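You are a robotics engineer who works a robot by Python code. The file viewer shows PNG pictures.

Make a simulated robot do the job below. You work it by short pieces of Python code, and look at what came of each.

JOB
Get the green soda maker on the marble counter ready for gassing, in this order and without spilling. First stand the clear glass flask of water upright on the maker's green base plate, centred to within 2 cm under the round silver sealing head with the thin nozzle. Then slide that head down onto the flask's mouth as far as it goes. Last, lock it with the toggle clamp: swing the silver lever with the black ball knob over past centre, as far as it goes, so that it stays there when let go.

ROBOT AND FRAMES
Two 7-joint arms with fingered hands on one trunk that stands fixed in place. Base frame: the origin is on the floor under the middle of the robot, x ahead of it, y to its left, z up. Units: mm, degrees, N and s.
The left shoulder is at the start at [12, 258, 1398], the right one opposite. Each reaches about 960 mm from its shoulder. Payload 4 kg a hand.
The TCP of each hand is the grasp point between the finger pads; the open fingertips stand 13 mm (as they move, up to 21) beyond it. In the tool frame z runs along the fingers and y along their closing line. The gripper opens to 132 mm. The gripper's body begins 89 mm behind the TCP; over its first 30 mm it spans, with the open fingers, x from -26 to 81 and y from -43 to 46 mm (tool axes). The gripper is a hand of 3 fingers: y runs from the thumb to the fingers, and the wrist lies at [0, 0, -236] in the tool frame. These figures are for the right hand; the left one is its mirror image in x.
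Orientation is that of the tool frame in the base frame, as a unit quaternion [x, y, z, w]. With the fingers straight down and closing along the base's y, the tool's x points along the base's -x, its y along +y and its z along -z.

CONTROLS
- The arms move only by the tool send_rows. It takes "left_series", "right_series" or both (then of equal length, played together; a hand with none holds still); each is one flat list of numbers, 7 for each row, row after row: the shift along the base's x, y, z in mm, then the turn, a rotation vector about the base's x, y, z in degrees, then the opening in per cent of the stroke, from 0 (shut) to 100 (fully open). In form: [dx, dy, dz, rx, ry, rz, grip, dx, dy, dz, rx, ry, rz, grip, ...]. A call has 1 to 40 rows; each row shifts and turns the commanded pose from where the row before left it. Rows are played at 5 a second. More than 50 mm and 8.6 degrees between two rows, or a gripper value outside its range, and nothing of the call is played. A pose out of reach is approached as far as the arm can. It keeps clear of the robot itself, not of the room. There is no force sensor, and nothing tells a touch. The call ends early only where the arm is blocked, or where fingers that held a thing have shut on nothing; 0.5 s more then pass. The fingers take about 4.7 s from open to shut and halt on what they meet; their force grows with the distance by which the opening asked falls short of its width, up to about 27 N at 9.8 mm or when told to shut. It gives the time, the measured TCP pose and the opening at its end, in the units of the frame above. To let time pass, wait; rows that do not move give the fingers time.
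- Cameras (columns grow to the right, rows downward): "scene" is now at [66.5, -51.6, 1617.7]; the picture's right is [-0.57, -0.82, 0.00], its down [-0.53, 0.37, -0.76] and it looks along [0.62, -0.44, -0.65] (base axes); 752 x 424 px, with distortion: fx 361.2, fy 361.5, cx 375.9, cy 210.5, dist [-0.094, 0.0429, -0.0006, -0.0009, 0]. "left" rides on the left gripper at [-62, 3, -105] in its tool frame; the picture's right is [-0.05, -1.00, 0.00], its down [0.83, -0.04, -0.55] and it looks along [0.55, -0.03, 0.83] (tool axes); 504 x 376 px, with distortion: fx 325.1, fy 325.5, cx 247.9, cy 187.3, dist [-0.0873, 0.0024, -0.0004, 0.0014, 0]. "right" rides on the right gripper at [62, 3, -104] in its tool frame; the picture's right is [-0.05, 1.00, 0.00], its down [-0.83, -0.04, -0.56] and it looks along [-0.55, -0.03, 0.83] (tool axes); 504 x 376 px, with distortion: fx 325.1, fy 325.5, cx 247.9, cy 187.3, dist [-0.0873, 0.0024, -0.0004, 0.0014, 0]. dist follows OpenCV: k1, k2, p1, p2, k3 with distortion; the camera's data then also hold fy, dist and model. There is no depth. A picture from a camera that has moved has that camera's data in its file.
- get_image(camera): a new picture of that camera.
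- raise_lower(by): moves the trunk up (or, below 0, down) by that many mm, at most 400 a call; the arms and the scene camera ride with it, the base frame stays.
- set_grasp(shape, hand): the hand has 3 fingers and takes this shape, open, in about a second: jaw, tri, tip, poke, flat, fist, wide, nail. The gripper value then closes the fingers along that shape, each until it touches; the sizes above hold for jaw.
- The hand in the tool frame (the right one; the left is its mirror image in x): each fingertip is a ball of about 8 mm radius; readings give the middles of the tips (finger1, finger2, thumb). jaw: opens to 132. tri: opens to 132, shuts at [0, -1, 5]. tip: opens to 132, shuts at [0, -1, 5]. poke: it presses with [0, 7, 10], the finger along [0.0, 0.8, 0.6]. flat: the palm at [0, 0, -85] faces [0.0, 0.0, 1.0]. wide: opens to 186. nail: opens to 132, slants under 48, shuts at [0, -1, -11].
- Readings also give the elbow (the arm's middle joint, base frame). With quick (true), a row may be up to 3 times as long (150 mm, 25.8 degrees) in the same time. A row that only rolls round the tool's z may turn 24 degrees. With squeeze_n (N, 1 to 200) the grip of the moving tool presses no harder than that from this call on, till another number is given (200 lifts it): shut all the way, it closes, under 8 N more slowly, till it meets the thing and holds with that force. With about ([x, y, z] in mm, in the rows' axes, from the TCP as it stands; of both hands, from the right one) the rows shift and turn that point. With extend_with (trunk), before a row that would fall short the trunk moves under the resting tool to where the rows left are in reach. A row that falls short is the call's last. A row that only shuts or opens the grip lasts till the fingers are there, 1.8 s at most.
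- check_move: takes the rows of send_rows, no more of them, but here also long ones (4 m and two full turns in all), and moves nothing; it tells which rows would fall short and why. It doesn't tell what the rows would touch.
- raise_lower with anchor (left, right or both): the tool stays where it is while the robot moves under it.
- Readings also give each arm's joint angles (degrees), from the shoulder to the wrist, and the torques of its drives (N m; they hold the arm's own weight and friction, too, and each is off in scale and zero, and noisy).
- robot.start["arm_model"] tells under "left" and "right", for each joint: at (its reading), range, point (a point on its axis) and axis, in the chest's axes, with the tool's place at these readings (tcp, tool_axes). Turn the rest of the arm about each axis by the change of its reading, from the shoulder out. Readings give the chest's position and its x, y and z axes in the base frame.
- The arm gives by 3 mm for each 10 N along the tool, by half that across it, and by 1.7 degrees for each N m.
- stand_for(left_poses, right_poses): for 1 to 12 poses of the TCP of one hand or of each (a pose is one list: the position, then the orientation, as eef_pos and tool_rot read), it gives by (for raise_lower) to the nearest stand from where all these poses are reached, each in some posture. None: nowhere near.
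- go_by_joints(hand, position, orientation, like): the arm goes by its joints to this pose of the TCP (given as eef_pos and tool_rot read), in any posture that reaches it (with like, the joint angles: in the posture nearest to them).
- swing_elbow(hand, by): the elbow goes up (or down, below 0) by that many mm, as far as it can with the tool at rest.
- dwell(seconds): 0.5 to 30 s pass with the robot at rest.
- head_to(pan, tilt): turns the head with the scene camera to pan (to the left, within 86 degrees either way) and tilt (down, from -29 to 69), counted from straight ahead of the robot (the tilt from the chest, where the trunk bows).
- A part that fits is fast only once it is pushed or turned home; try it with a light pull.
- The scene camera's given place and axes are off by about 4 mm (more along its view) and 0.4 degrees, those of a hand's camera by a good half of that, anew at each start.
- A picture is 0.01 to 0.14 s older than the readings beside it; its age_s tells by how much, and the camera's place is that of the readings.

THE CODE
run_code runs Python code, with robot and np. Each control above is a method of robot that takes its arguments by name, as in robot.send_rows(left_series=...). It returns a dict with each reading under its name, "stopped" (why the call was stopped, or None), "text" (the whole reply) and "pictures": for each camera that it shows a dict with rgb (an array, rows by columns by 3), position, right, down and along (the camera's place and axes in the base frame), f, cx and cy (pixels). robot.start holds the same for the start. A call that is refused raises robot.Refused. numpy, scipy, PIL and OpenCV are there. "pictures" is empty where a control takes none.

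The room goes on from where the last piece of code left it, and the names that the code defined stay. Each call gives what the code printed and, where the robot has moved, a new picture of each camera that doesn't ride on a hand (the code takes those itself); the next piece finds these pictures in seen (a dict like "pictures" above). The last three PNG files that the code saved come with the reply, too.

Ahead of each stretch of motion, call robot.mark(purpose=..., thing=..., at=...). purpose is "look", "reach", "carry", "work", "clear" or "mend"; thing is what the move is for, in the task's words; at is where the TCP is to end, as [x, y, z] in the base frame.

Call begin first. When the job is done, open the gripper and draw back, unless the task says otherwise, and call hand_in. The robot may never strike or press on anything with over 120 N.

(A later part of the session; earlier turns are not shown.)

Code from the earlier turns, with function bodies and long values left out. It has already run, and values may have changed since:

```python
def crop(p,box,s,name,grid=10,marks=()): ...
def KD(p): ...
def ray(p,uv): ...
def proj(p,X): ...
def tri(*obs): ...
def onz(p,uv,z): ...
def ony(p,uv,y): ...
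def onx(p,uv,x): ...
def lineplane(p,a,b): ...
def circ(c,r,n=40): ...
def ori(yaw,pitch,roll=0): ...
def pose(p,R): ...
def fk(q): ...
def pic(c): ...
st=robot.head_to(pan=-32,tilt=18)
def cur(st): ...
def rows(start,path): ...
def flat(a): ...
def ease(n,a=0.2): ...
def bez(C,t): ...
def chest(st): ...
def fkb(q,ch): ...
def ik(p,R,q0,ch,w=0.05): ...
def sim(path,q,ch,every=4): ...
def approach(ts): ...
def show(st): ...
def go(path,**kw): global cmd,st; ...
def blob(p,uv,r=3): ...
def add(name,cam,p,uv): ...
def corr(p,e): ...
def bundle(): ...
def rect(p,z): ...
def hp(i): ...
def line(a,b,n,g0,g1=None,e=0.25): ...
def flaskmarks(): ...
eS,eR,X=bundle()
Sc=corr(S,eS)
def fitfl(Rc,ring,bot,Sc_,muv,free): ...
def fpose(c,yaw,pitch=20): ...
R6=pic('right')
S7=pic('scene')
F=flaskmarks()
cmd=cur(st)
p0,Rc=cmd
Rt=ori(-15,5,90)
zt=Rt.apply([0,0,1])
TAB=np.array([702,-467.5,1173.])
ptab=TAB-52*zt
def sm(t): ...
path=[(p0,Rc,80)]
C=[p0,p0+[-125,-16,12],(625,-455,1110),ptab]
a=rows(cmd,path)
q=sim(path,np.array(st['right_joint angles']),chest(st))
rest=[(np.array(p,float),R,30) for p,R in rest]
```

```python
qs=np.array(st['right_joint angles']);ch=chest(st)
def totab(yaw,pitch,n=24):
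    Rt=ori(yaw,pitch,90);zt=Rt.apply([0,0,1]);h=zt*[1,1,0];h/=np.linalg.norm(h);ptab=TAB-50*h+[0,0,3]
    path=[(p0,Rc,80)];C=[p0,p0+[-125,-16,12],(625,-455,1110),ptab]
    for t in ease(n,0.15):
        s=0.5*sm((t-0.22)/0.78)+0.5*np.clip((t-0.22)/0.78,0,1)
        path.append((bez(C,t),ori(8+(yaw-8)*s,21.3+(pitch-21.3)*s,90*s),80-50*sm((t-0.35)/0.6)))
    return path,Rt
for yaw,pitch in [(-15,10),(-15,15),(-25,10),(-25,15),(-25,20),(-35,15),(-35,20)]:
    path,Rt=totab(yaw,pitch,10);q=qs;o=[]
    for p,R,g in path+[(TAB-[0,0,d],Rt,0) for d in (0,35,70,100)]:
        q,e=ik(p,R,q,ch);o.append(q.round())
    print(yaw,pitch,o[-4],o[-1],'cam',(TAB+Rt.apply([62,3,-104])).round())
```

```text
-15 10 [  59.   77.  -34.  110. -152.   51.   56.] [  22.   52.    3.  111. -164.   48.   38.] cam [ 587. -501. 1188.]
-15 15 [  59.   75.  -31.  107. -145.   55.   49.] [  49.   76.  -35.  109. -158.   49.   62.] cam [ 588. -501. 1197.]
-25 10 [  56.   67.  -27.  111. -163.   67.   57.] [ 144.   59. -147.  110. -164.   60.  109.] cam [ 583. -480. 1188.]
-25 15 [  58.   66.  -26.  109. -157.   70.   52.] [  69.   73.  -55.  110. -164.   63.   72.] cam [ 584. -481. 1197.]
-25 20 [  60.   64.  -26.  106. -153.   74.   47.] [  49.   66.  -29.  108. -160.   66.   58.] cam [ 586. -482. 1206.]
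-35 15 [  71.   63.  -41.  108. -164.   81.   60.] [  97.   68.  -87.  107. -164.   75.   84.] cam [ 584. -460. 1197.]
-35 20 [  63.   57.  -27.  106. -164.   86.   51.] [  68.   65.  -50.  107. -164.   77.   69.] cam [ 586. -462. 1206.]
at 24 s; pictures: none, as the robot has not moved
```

```python
path,Rt=totab(-22,15,22)
robot.mark(purpose='clear',thing='clear glass flask of water',at=[float(v) for v in p0])
go(path[:1])
if st['right_finger_gap']>98:
    robot.mark(purpose='reach',thing='round silver sealing head',at=[float(v) for v in path[-1][0]])
    go(path[1:])
R7=pic('right');S8=pic('scene')
M=np.vstack([circ((762,-469.7,1178),43.5),circ((762,-469.7,1067),22.5),[X['ball'],X['brass'],X['nozzle'],(686.2,-449.8,1178.6),(687.8,-487.5,1177.1),(762,-498.6,1233)]])
crop(R7,(0,0,504,376),3,'b.png',grid=20,marks=proj(corr(R7,eR),M))
crop(S8,(340,130,520,310),6,'a.png',marks=proj(corr(S8,eS),M))
```

```text
stopped None
clock 25.2
right_eef_pos [770.0, -470.3, 974.9]
right_tool_rot [0.824, 0.059, 0.562, -0.042]
right_finger_gap 103.2
right_fingertips [[12.2, 59.3, 6.2], [-12.3, 60.7, 4.9], [0.1, -62.2, 4.2]]
right_joint angles [47.9, 65.3, -40.6, 77.5, -96.5, 19.1, -103.2]
right_joint torques [15.76, 18.34, 7.76, 3.82, 0.87, -0.65, 0.09]
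right_elbow [181.6, -558.4, 1081.2]
chest position [24.7, -2.4, 1193.1]
["right joints allow a turn about the tool's z of: [330.0, -70.0]"]
err [ 0.1 -2.  -5.5] [0.18 0.11 0.13]
stopped None
clock 30.1
right_eef_pos [657.0, -448.4, 1169.3]
right_tool_rot [-0.443, 0.66, -0.502, 0.342]
right_finger_gap 37.7
right_fingertips [[12.1, 27.2, 6.1], [-11.5, 28.0, 6.9], [-0.1, -28.3, 4.4]]
right_joint angles [51.3, 74.0, -21.7, 118.7, -152.0, 70.2, 56.3]
right_joint torques [12.95, 14.53, 7.45, 0.77, -0.24, -0.34, 0.06]
right_elbow [153.1, -582.2, 1129.9]
chest position [24.6, -2.1, 1192.7]
["right joints allow a turn about the tool's z of: [140.0, -230.0]"]
err [ 1.4  0.4 -6.7] [0.44 0.07 0.03]
at 30 s; pictures: scene, b.png, a.png
```

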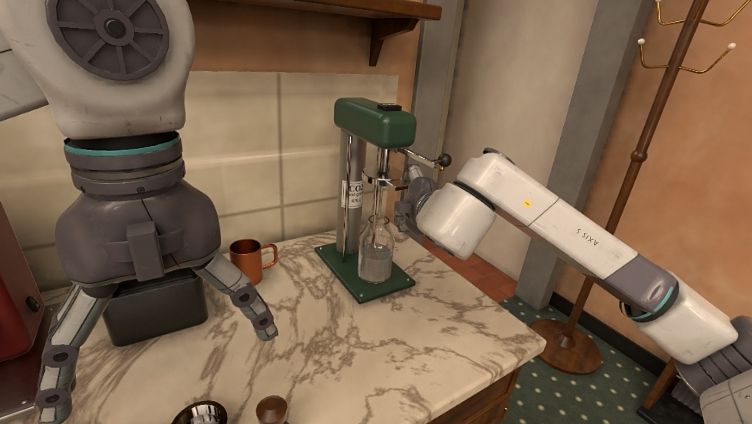

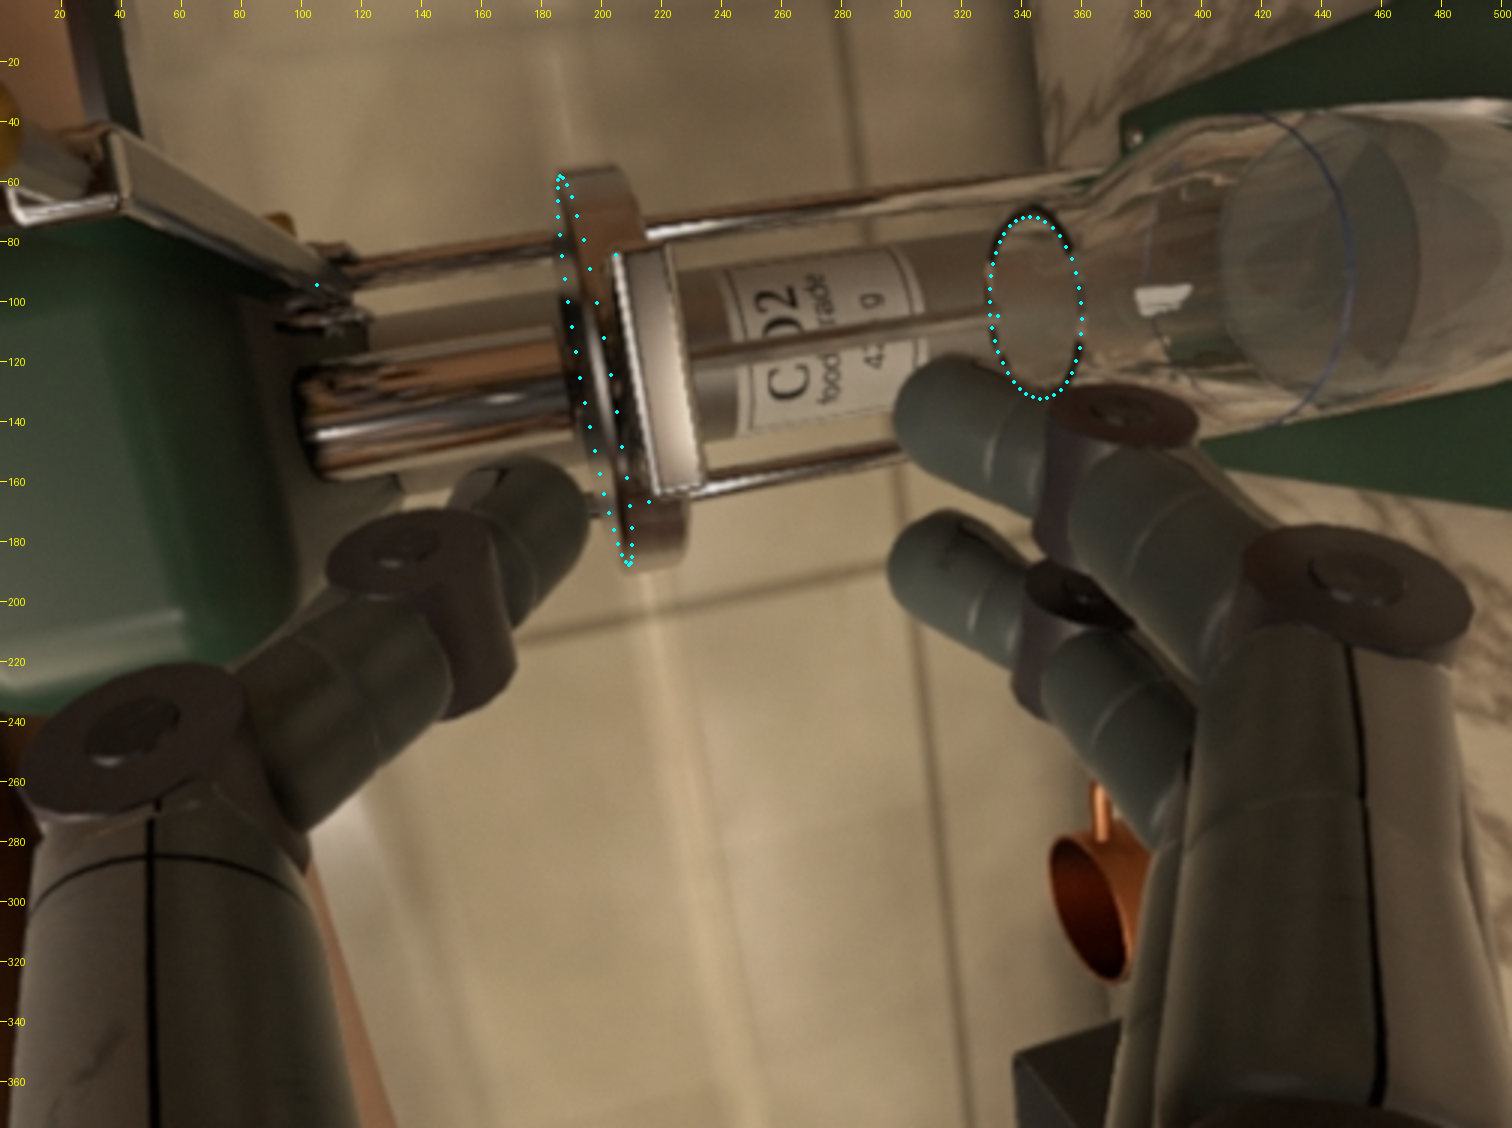

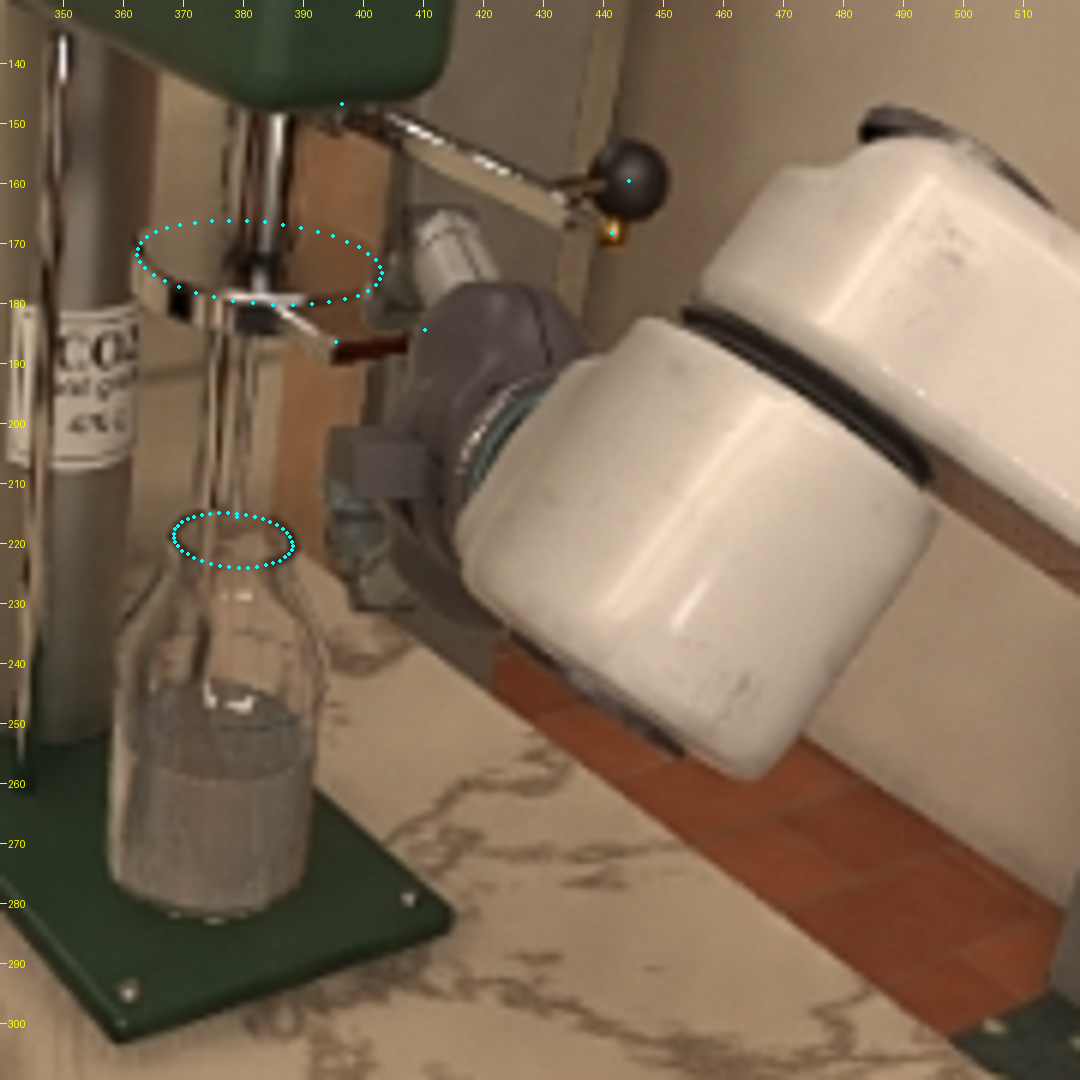

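```python
cmd=(cur(st)[0],Rt)
TAB=np.array([699.5,-467.5,1174.])
robot.mark(purpose='reach',thing='round silver sealing head',at=[float(v) for v in TAB])
go(line(cmd,(TAB,Rt),6,30,20)+[(TAB,Rt,0)],squeeze_n=15)
R8=pic('right');S9=pic('scene')
crop(R8,(0,0,504,376),3,'b.png',grid=20,marks=proj(corr(R8,eR),M))
crop(S9,(340,130,520,310),6,'a.png',marks=proj(corr(S9,eS),M))
```

```text
stopped None
clock 33.5
right_eef_pos [700.4, -468.8, 1174.1]
right_tool_rot [-0.443, 0.66, -0.502, 0.342]
right_finger_gap 7.0
right_fingertips [[11.6, 11.9, 4.8], [-12.6, 11.2, 4.8], [0.0, -9.9, 3.5]]
right_joint angles [55.0, 67.8, -23.2, 109.7, -153.6, 67.1, 49.7]
right_joint torques [15.7, 14.62, 8.36, 2.81, -0.43, -0.67, 0.05]
right_elbow [183.0, -567.8, 1111.5]
chest position [26.2, -3.2, 1191.9]
["right joints allow a turn about the tool's z of: [140.0, -230.0]"]
err [ 0.9 -1.3  0.1] [0.44 0.07 0.03]
at 33 s; pictures: scene, b.png, a.png
```

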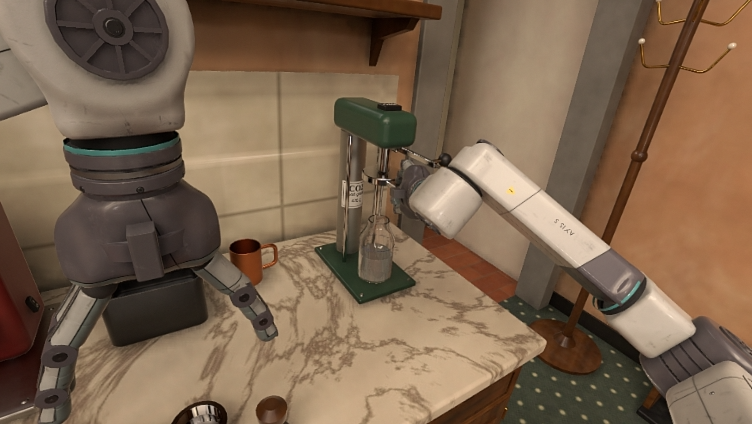

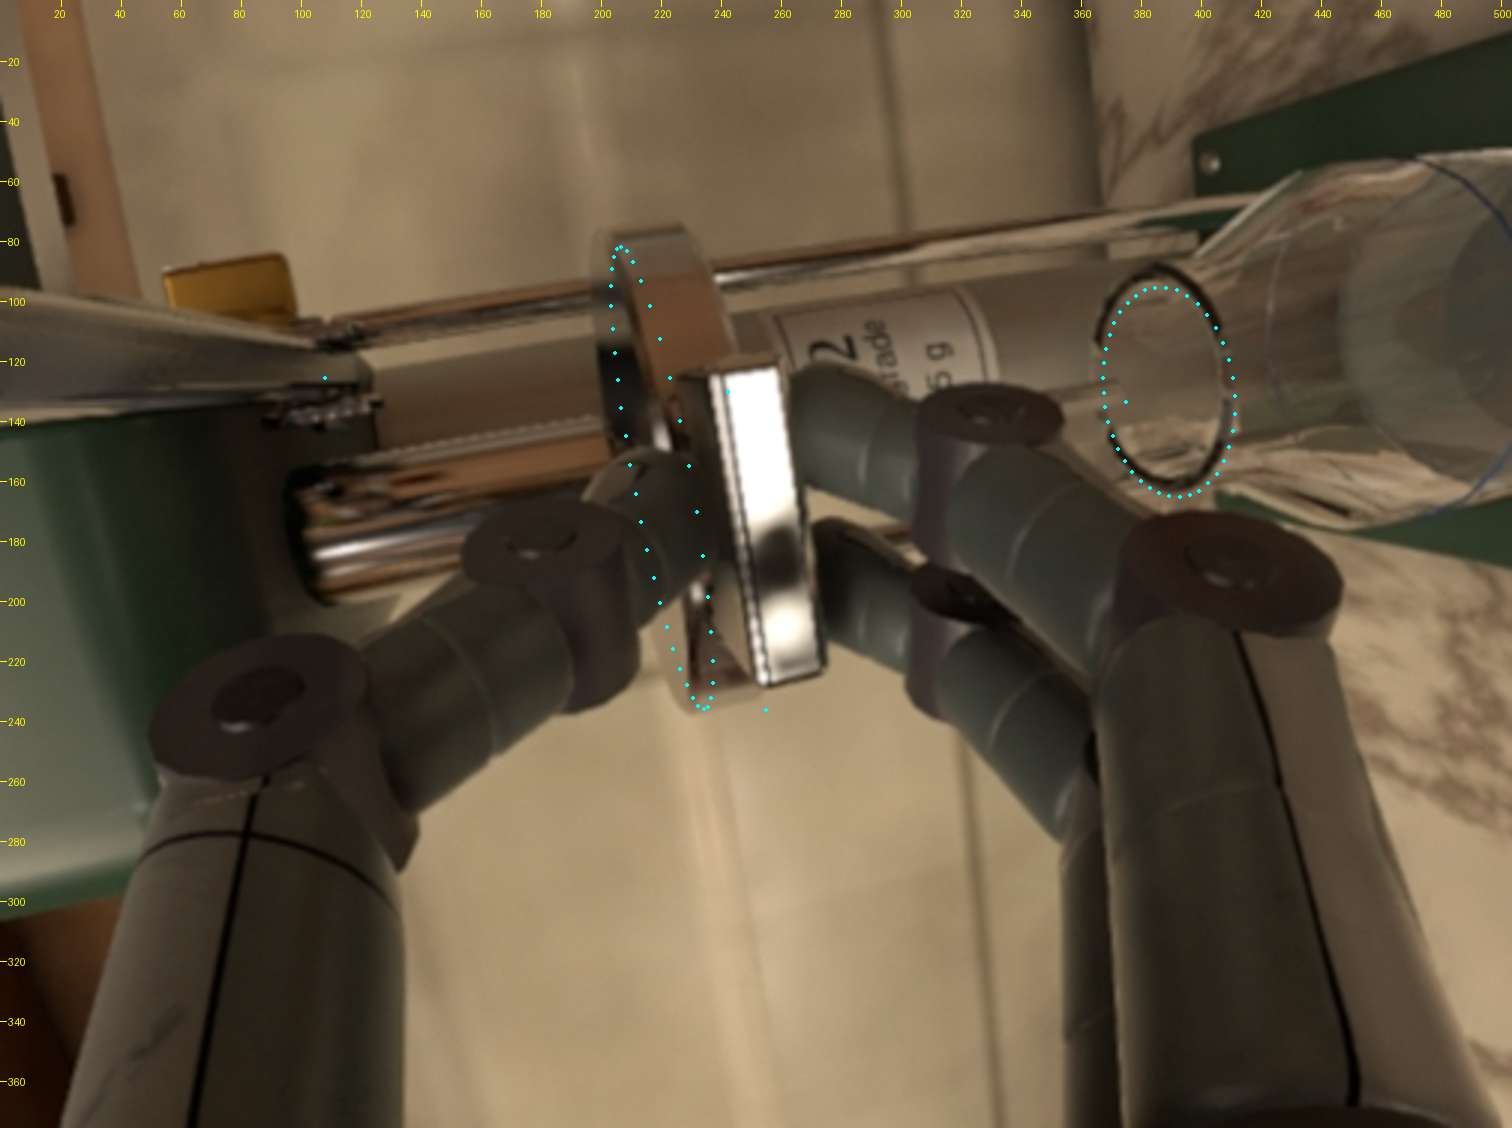

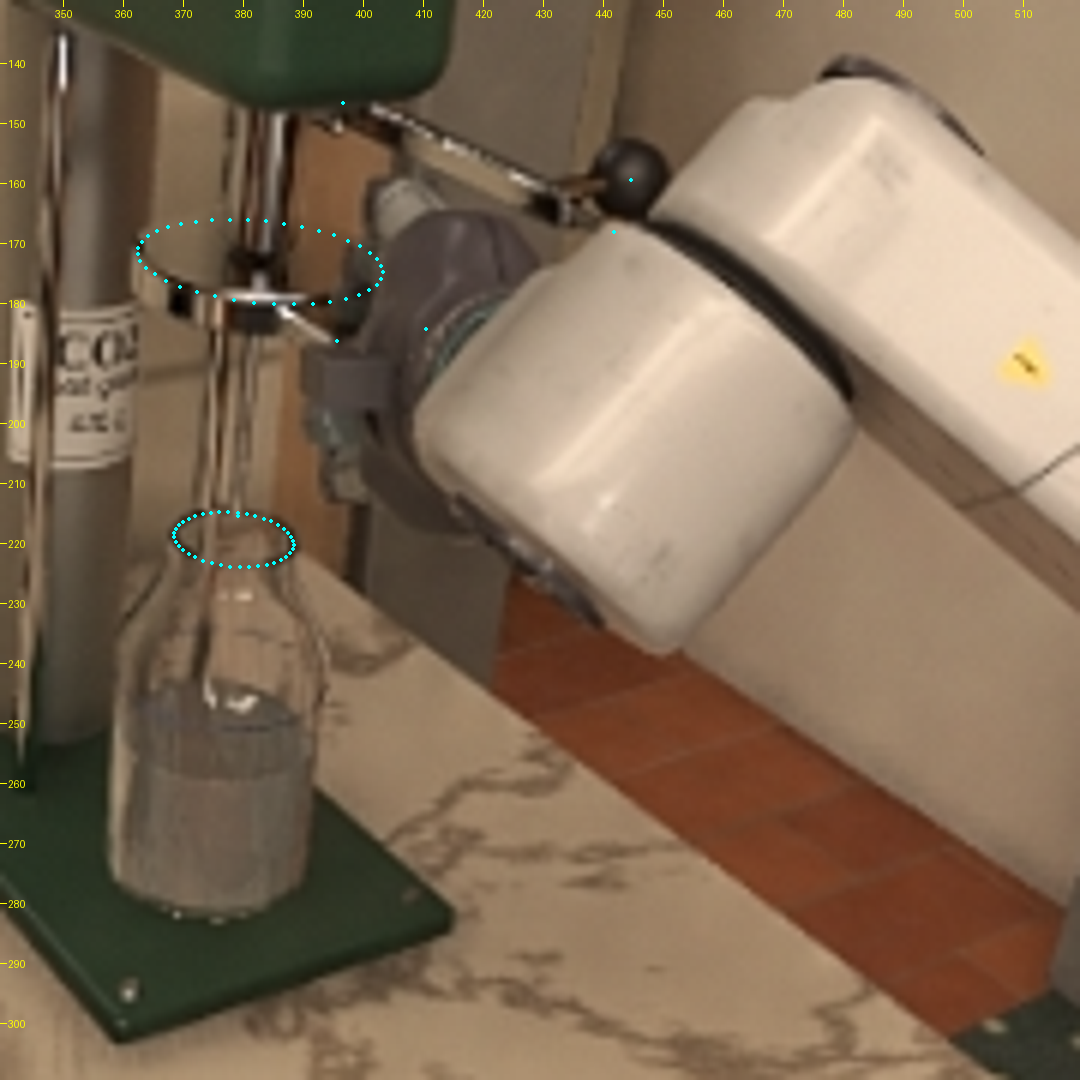

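```python
steps=np.array([3,6,9,11,11,11,11,10,8,6,4,3,2,2,1.5]);D=np.cumsum(steps);print(D[-1])
path=[(TAB-[0,0,d],ori(-22,15+6*d/D[-1],90),0) for d in D]
r=robot.check_move(right_series=flat(rows(cmd,path)));print(r['text'])
if 'every row' in r['text']:
    robot.mark(purpose='work',thing='round silver sealing head',at=[float(v) for v in path[-1][0]])
    go(path,squeeze_n=22)
R9=pic('right');S10=pic('scene')
M=np.vstack([circ((762,-470.5,1082),43.5),circ((762,-470.5,1067),22.5),[X['ball'],X['brass'],(762,-498.6,1233)]])
crop(R9,(0,0,504,376),3,'b.png',grid=20,marks=proj(corr(R9,eR),M))
crop(S10,(340,130,520,310),6,'a.png',marks=proj(corr(S10,eS),M))
```

```text
98.5
every row is in reach
right fingertips at the last pose, as now bent (base frame): [[695.0, -481.0, 1062.0], [704.0, -458.0, 1062.0], [705.0, -472.0, 1084.0]]
stopped None
clock 36.8
right_eef_pos [701.2, -469.2, 1078.9]
right_tool_rot [-0.459, 0.682, -0.47, 0.322]
right_finger_gap 6.6
right_fingertips [[11.3, 10.9, 5.0], [-12.6, 11.2, 4.8], [0.0, -9.9, 3.5]]
right_joint angles [46.9, 68.3, -25.1, 108.9, -155.6, 63.2, 54.6]
right_joint torques [11.21, 15.0, 6.16, 1.87, 0.38, 0.14, 0.08]
right_elbow [167.3, -568.3, 1094.7]
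chest position [24.2, -1.9, 1192.6]
["right joints allow a turn about the tool's z of: [140.0, -240.0]"]
err [ 1.7 -1.7  3.4] [ 0.25 -0.58  0.19]
at 37 s; pictures: scene, b.png, a.png
```

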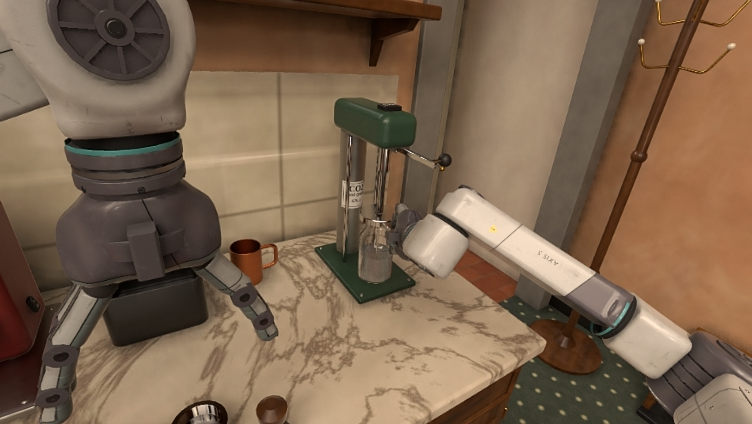

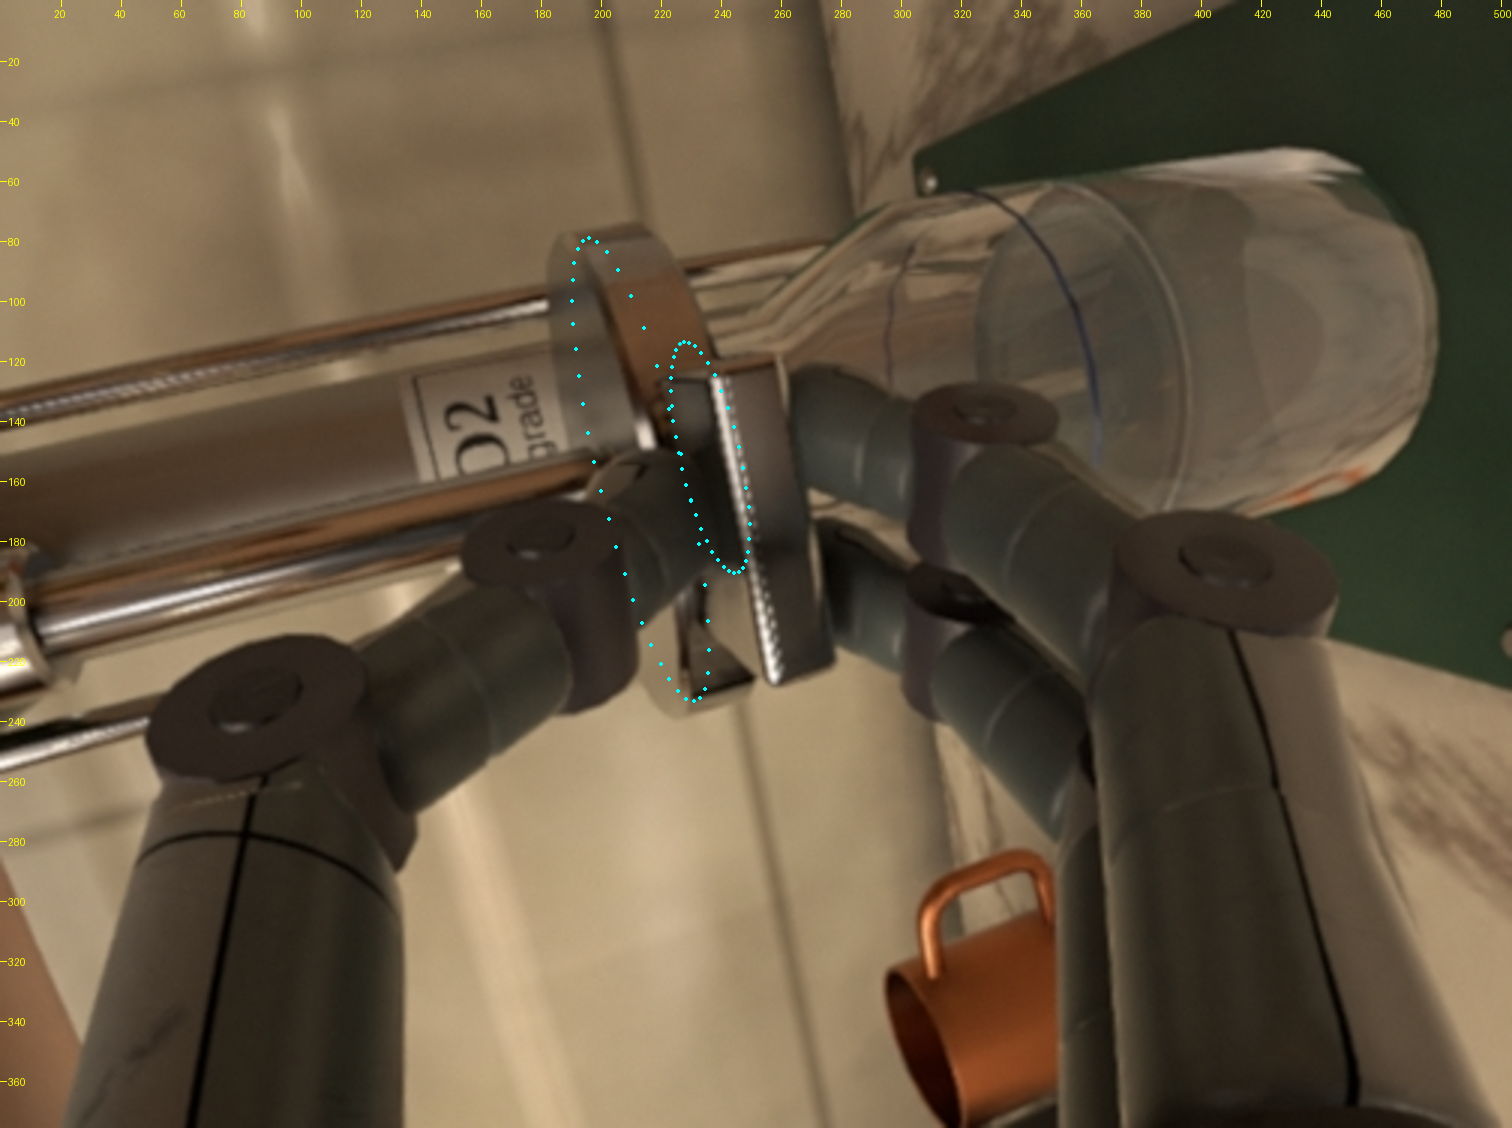

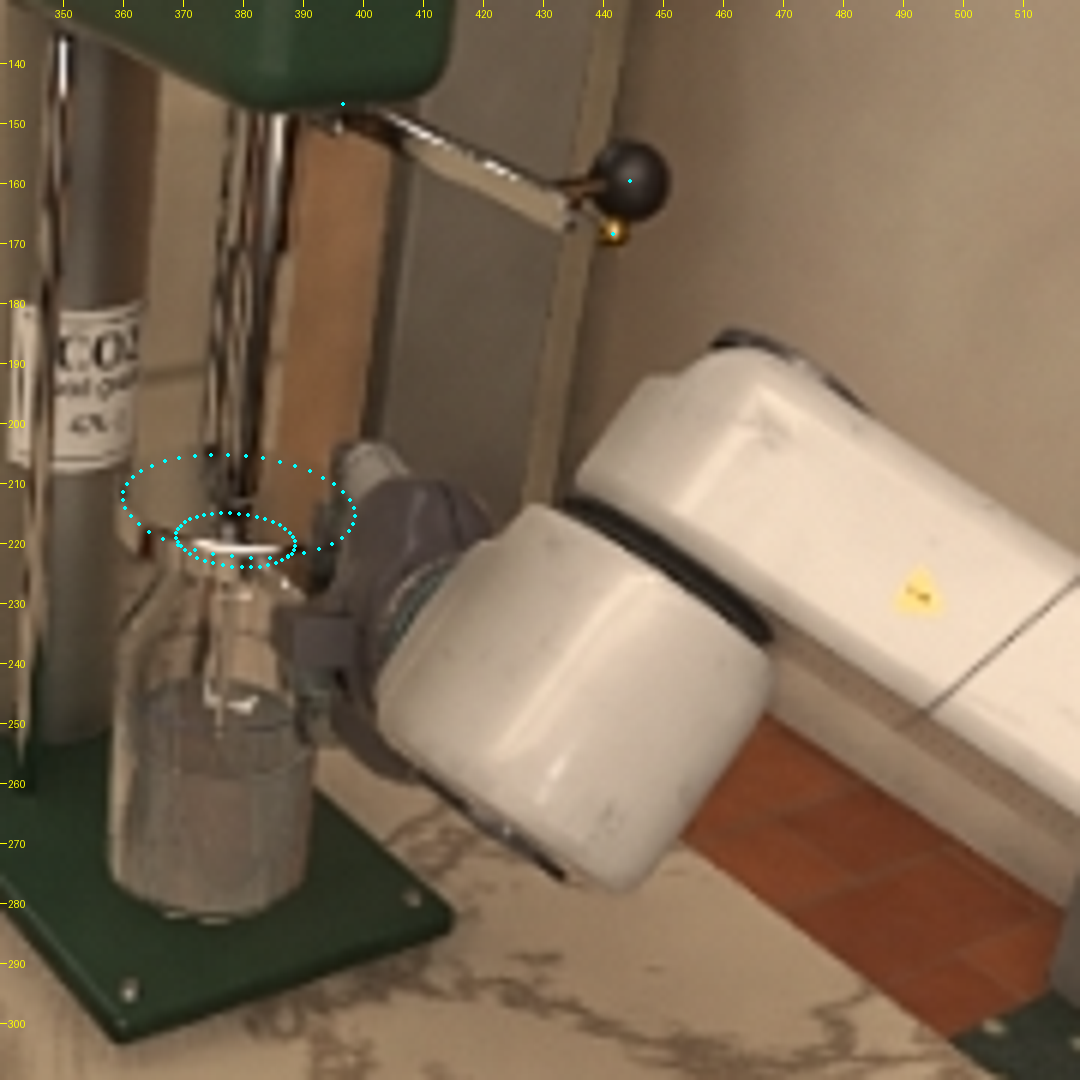

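```python
robot.mark(purpose='work',thing='round silver sealing head',at=[float(v) for v in cmd[0]-[0,0,5]])
go(line(cmd,(cmd[0]-[0,0,5],cmd[1]),3,0))
R10=pic('right');S11=pic('scene')
crop(R10,(0,0,504,376),3,'b.png',grid=20,marks=proj(corr(R10,eR),M))
crop(S11,(340,130,520,310),6,'a.png',marks=proj(corr(S11,eS),M))
```

```text
stopped None
clock 37.5
right_eef_pos [699.3, -469.0, 1077.5]
right_tool_rot [-0.459, 0.68, -0.472, 0.324]
right_finger_gap 6.6
right_fingertips [[11.3, 10.9, 5.0], [-11.4, 11.1, 4.6], [0.0, -9.9, 3.5]]
right_joint angles [46.6, 68.3, -25.1, 109.0, -156.1, 62.8, 55.0]
right_joint torques [7.57, 14.01, 4.16, 1.2, 1.21, 0.63, 0.08]
right_elbow [168.4, -570.9, 1097.4]
chest position [23.8, -1.2, 1192.3]
["right joints allow a turn about the tool's z of: [140.0, -240.0]"]
err [-0.2 -1.5  7. ] [ 0.09 -0.91  0.33]
at 38 s; pictures: scene, b.png, a.png
```

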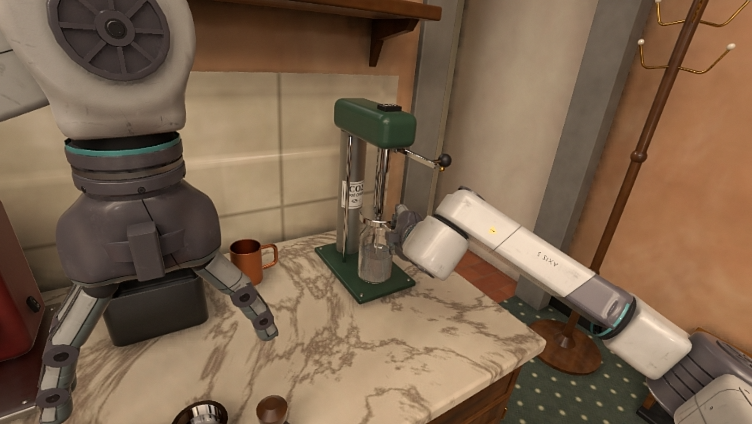

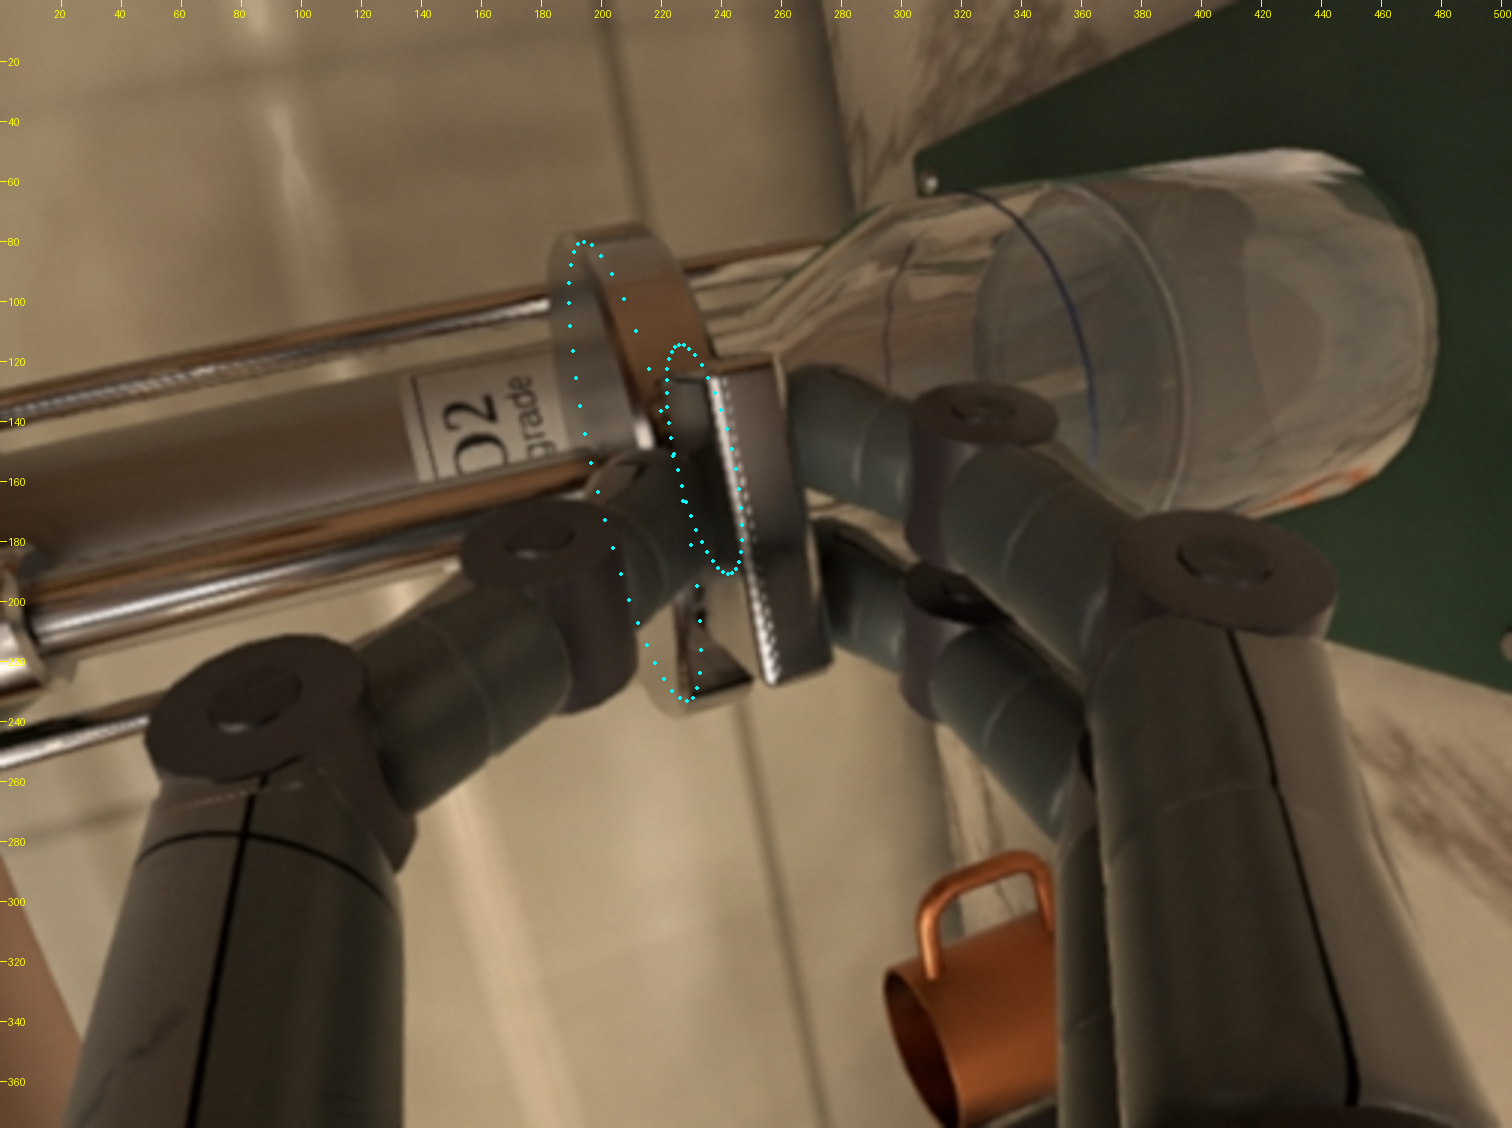

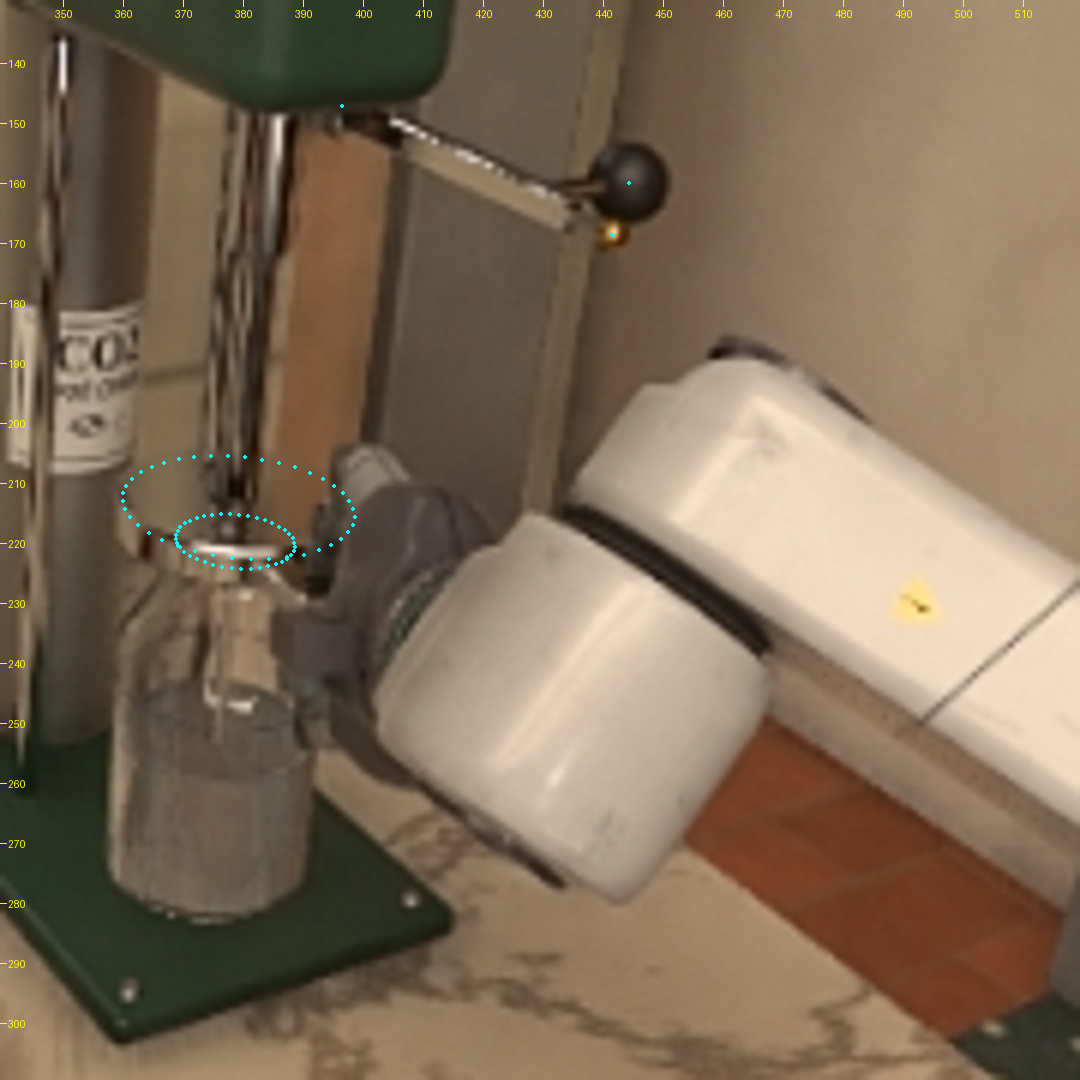

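```python
R7c,R8c,S11c=corr(R7,eR),corr(R8,eR),corr(S11,eS)
print('brass plate corner',tri((R7c,(96,71)),(R8c,(95,85))))
for x in (760,800,850,900): print(onx(R8c,(95,85),x),onx(R7c,(96,71),x),onx(R8c,(55,89),x),onx(Sc,(344.5,71),x))
print('pivot',tri((R7c,(108,107)),(R8c,(108,137)),(S11c,(393,148))))
crop(R7,(0,20,140,130),8,'a.png');crop(R8,(20,70,140,160),9,'b.png');crop(S11,(380,135,460,180),14,'c.png',grid=5)
print('ball dia',np.linalg.norm(X['ball']-S11c['position'])*13.2/361/1.05)
print('lever end',ony(S11c,(434,165),-493),ony(R7c,(39,42),-505),ony(R7c,(42,70),-493))
```

```text
brass plate corner (array([ 921.7, -544.1, 1264.6]), [0.8, 0.8])
[ 760.  -519.7 1234.6] [ 760.  -513.4 1235.2] [ 760.  -520.9 1254.5] [ 760.  -455.8 1343.2]
[ 800.  -525.9 1242.2] [ 800.  -520.9 1242.3] [ 800.  -527.3 1266.5] [ 800.  -479.2 1327.2]
[ 850.  -533.5 1251.7] [ 850.  -530.3 1251.1] [ 850.  -535.3 1281.5] [ 850.  -508.4 1307.1]
[ 900.  -541.1 1261.2] [ 900.  -539.7 1260. ] [ 900.  -543.2 1296.5] [ 900.  -537.7 1287.1]
pivot (array([ 762.7, -491.2, 1232.9]), [0.6, 2.0, 1.7])
ball dia 25.184140058909342
lever end [ 634.4 -493.  1235.3] [ 652.8 -505.  1232.2] [ 637.8 -493.  1228.3]
at 38 s; pictures: a.png, b.png, c.png
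```

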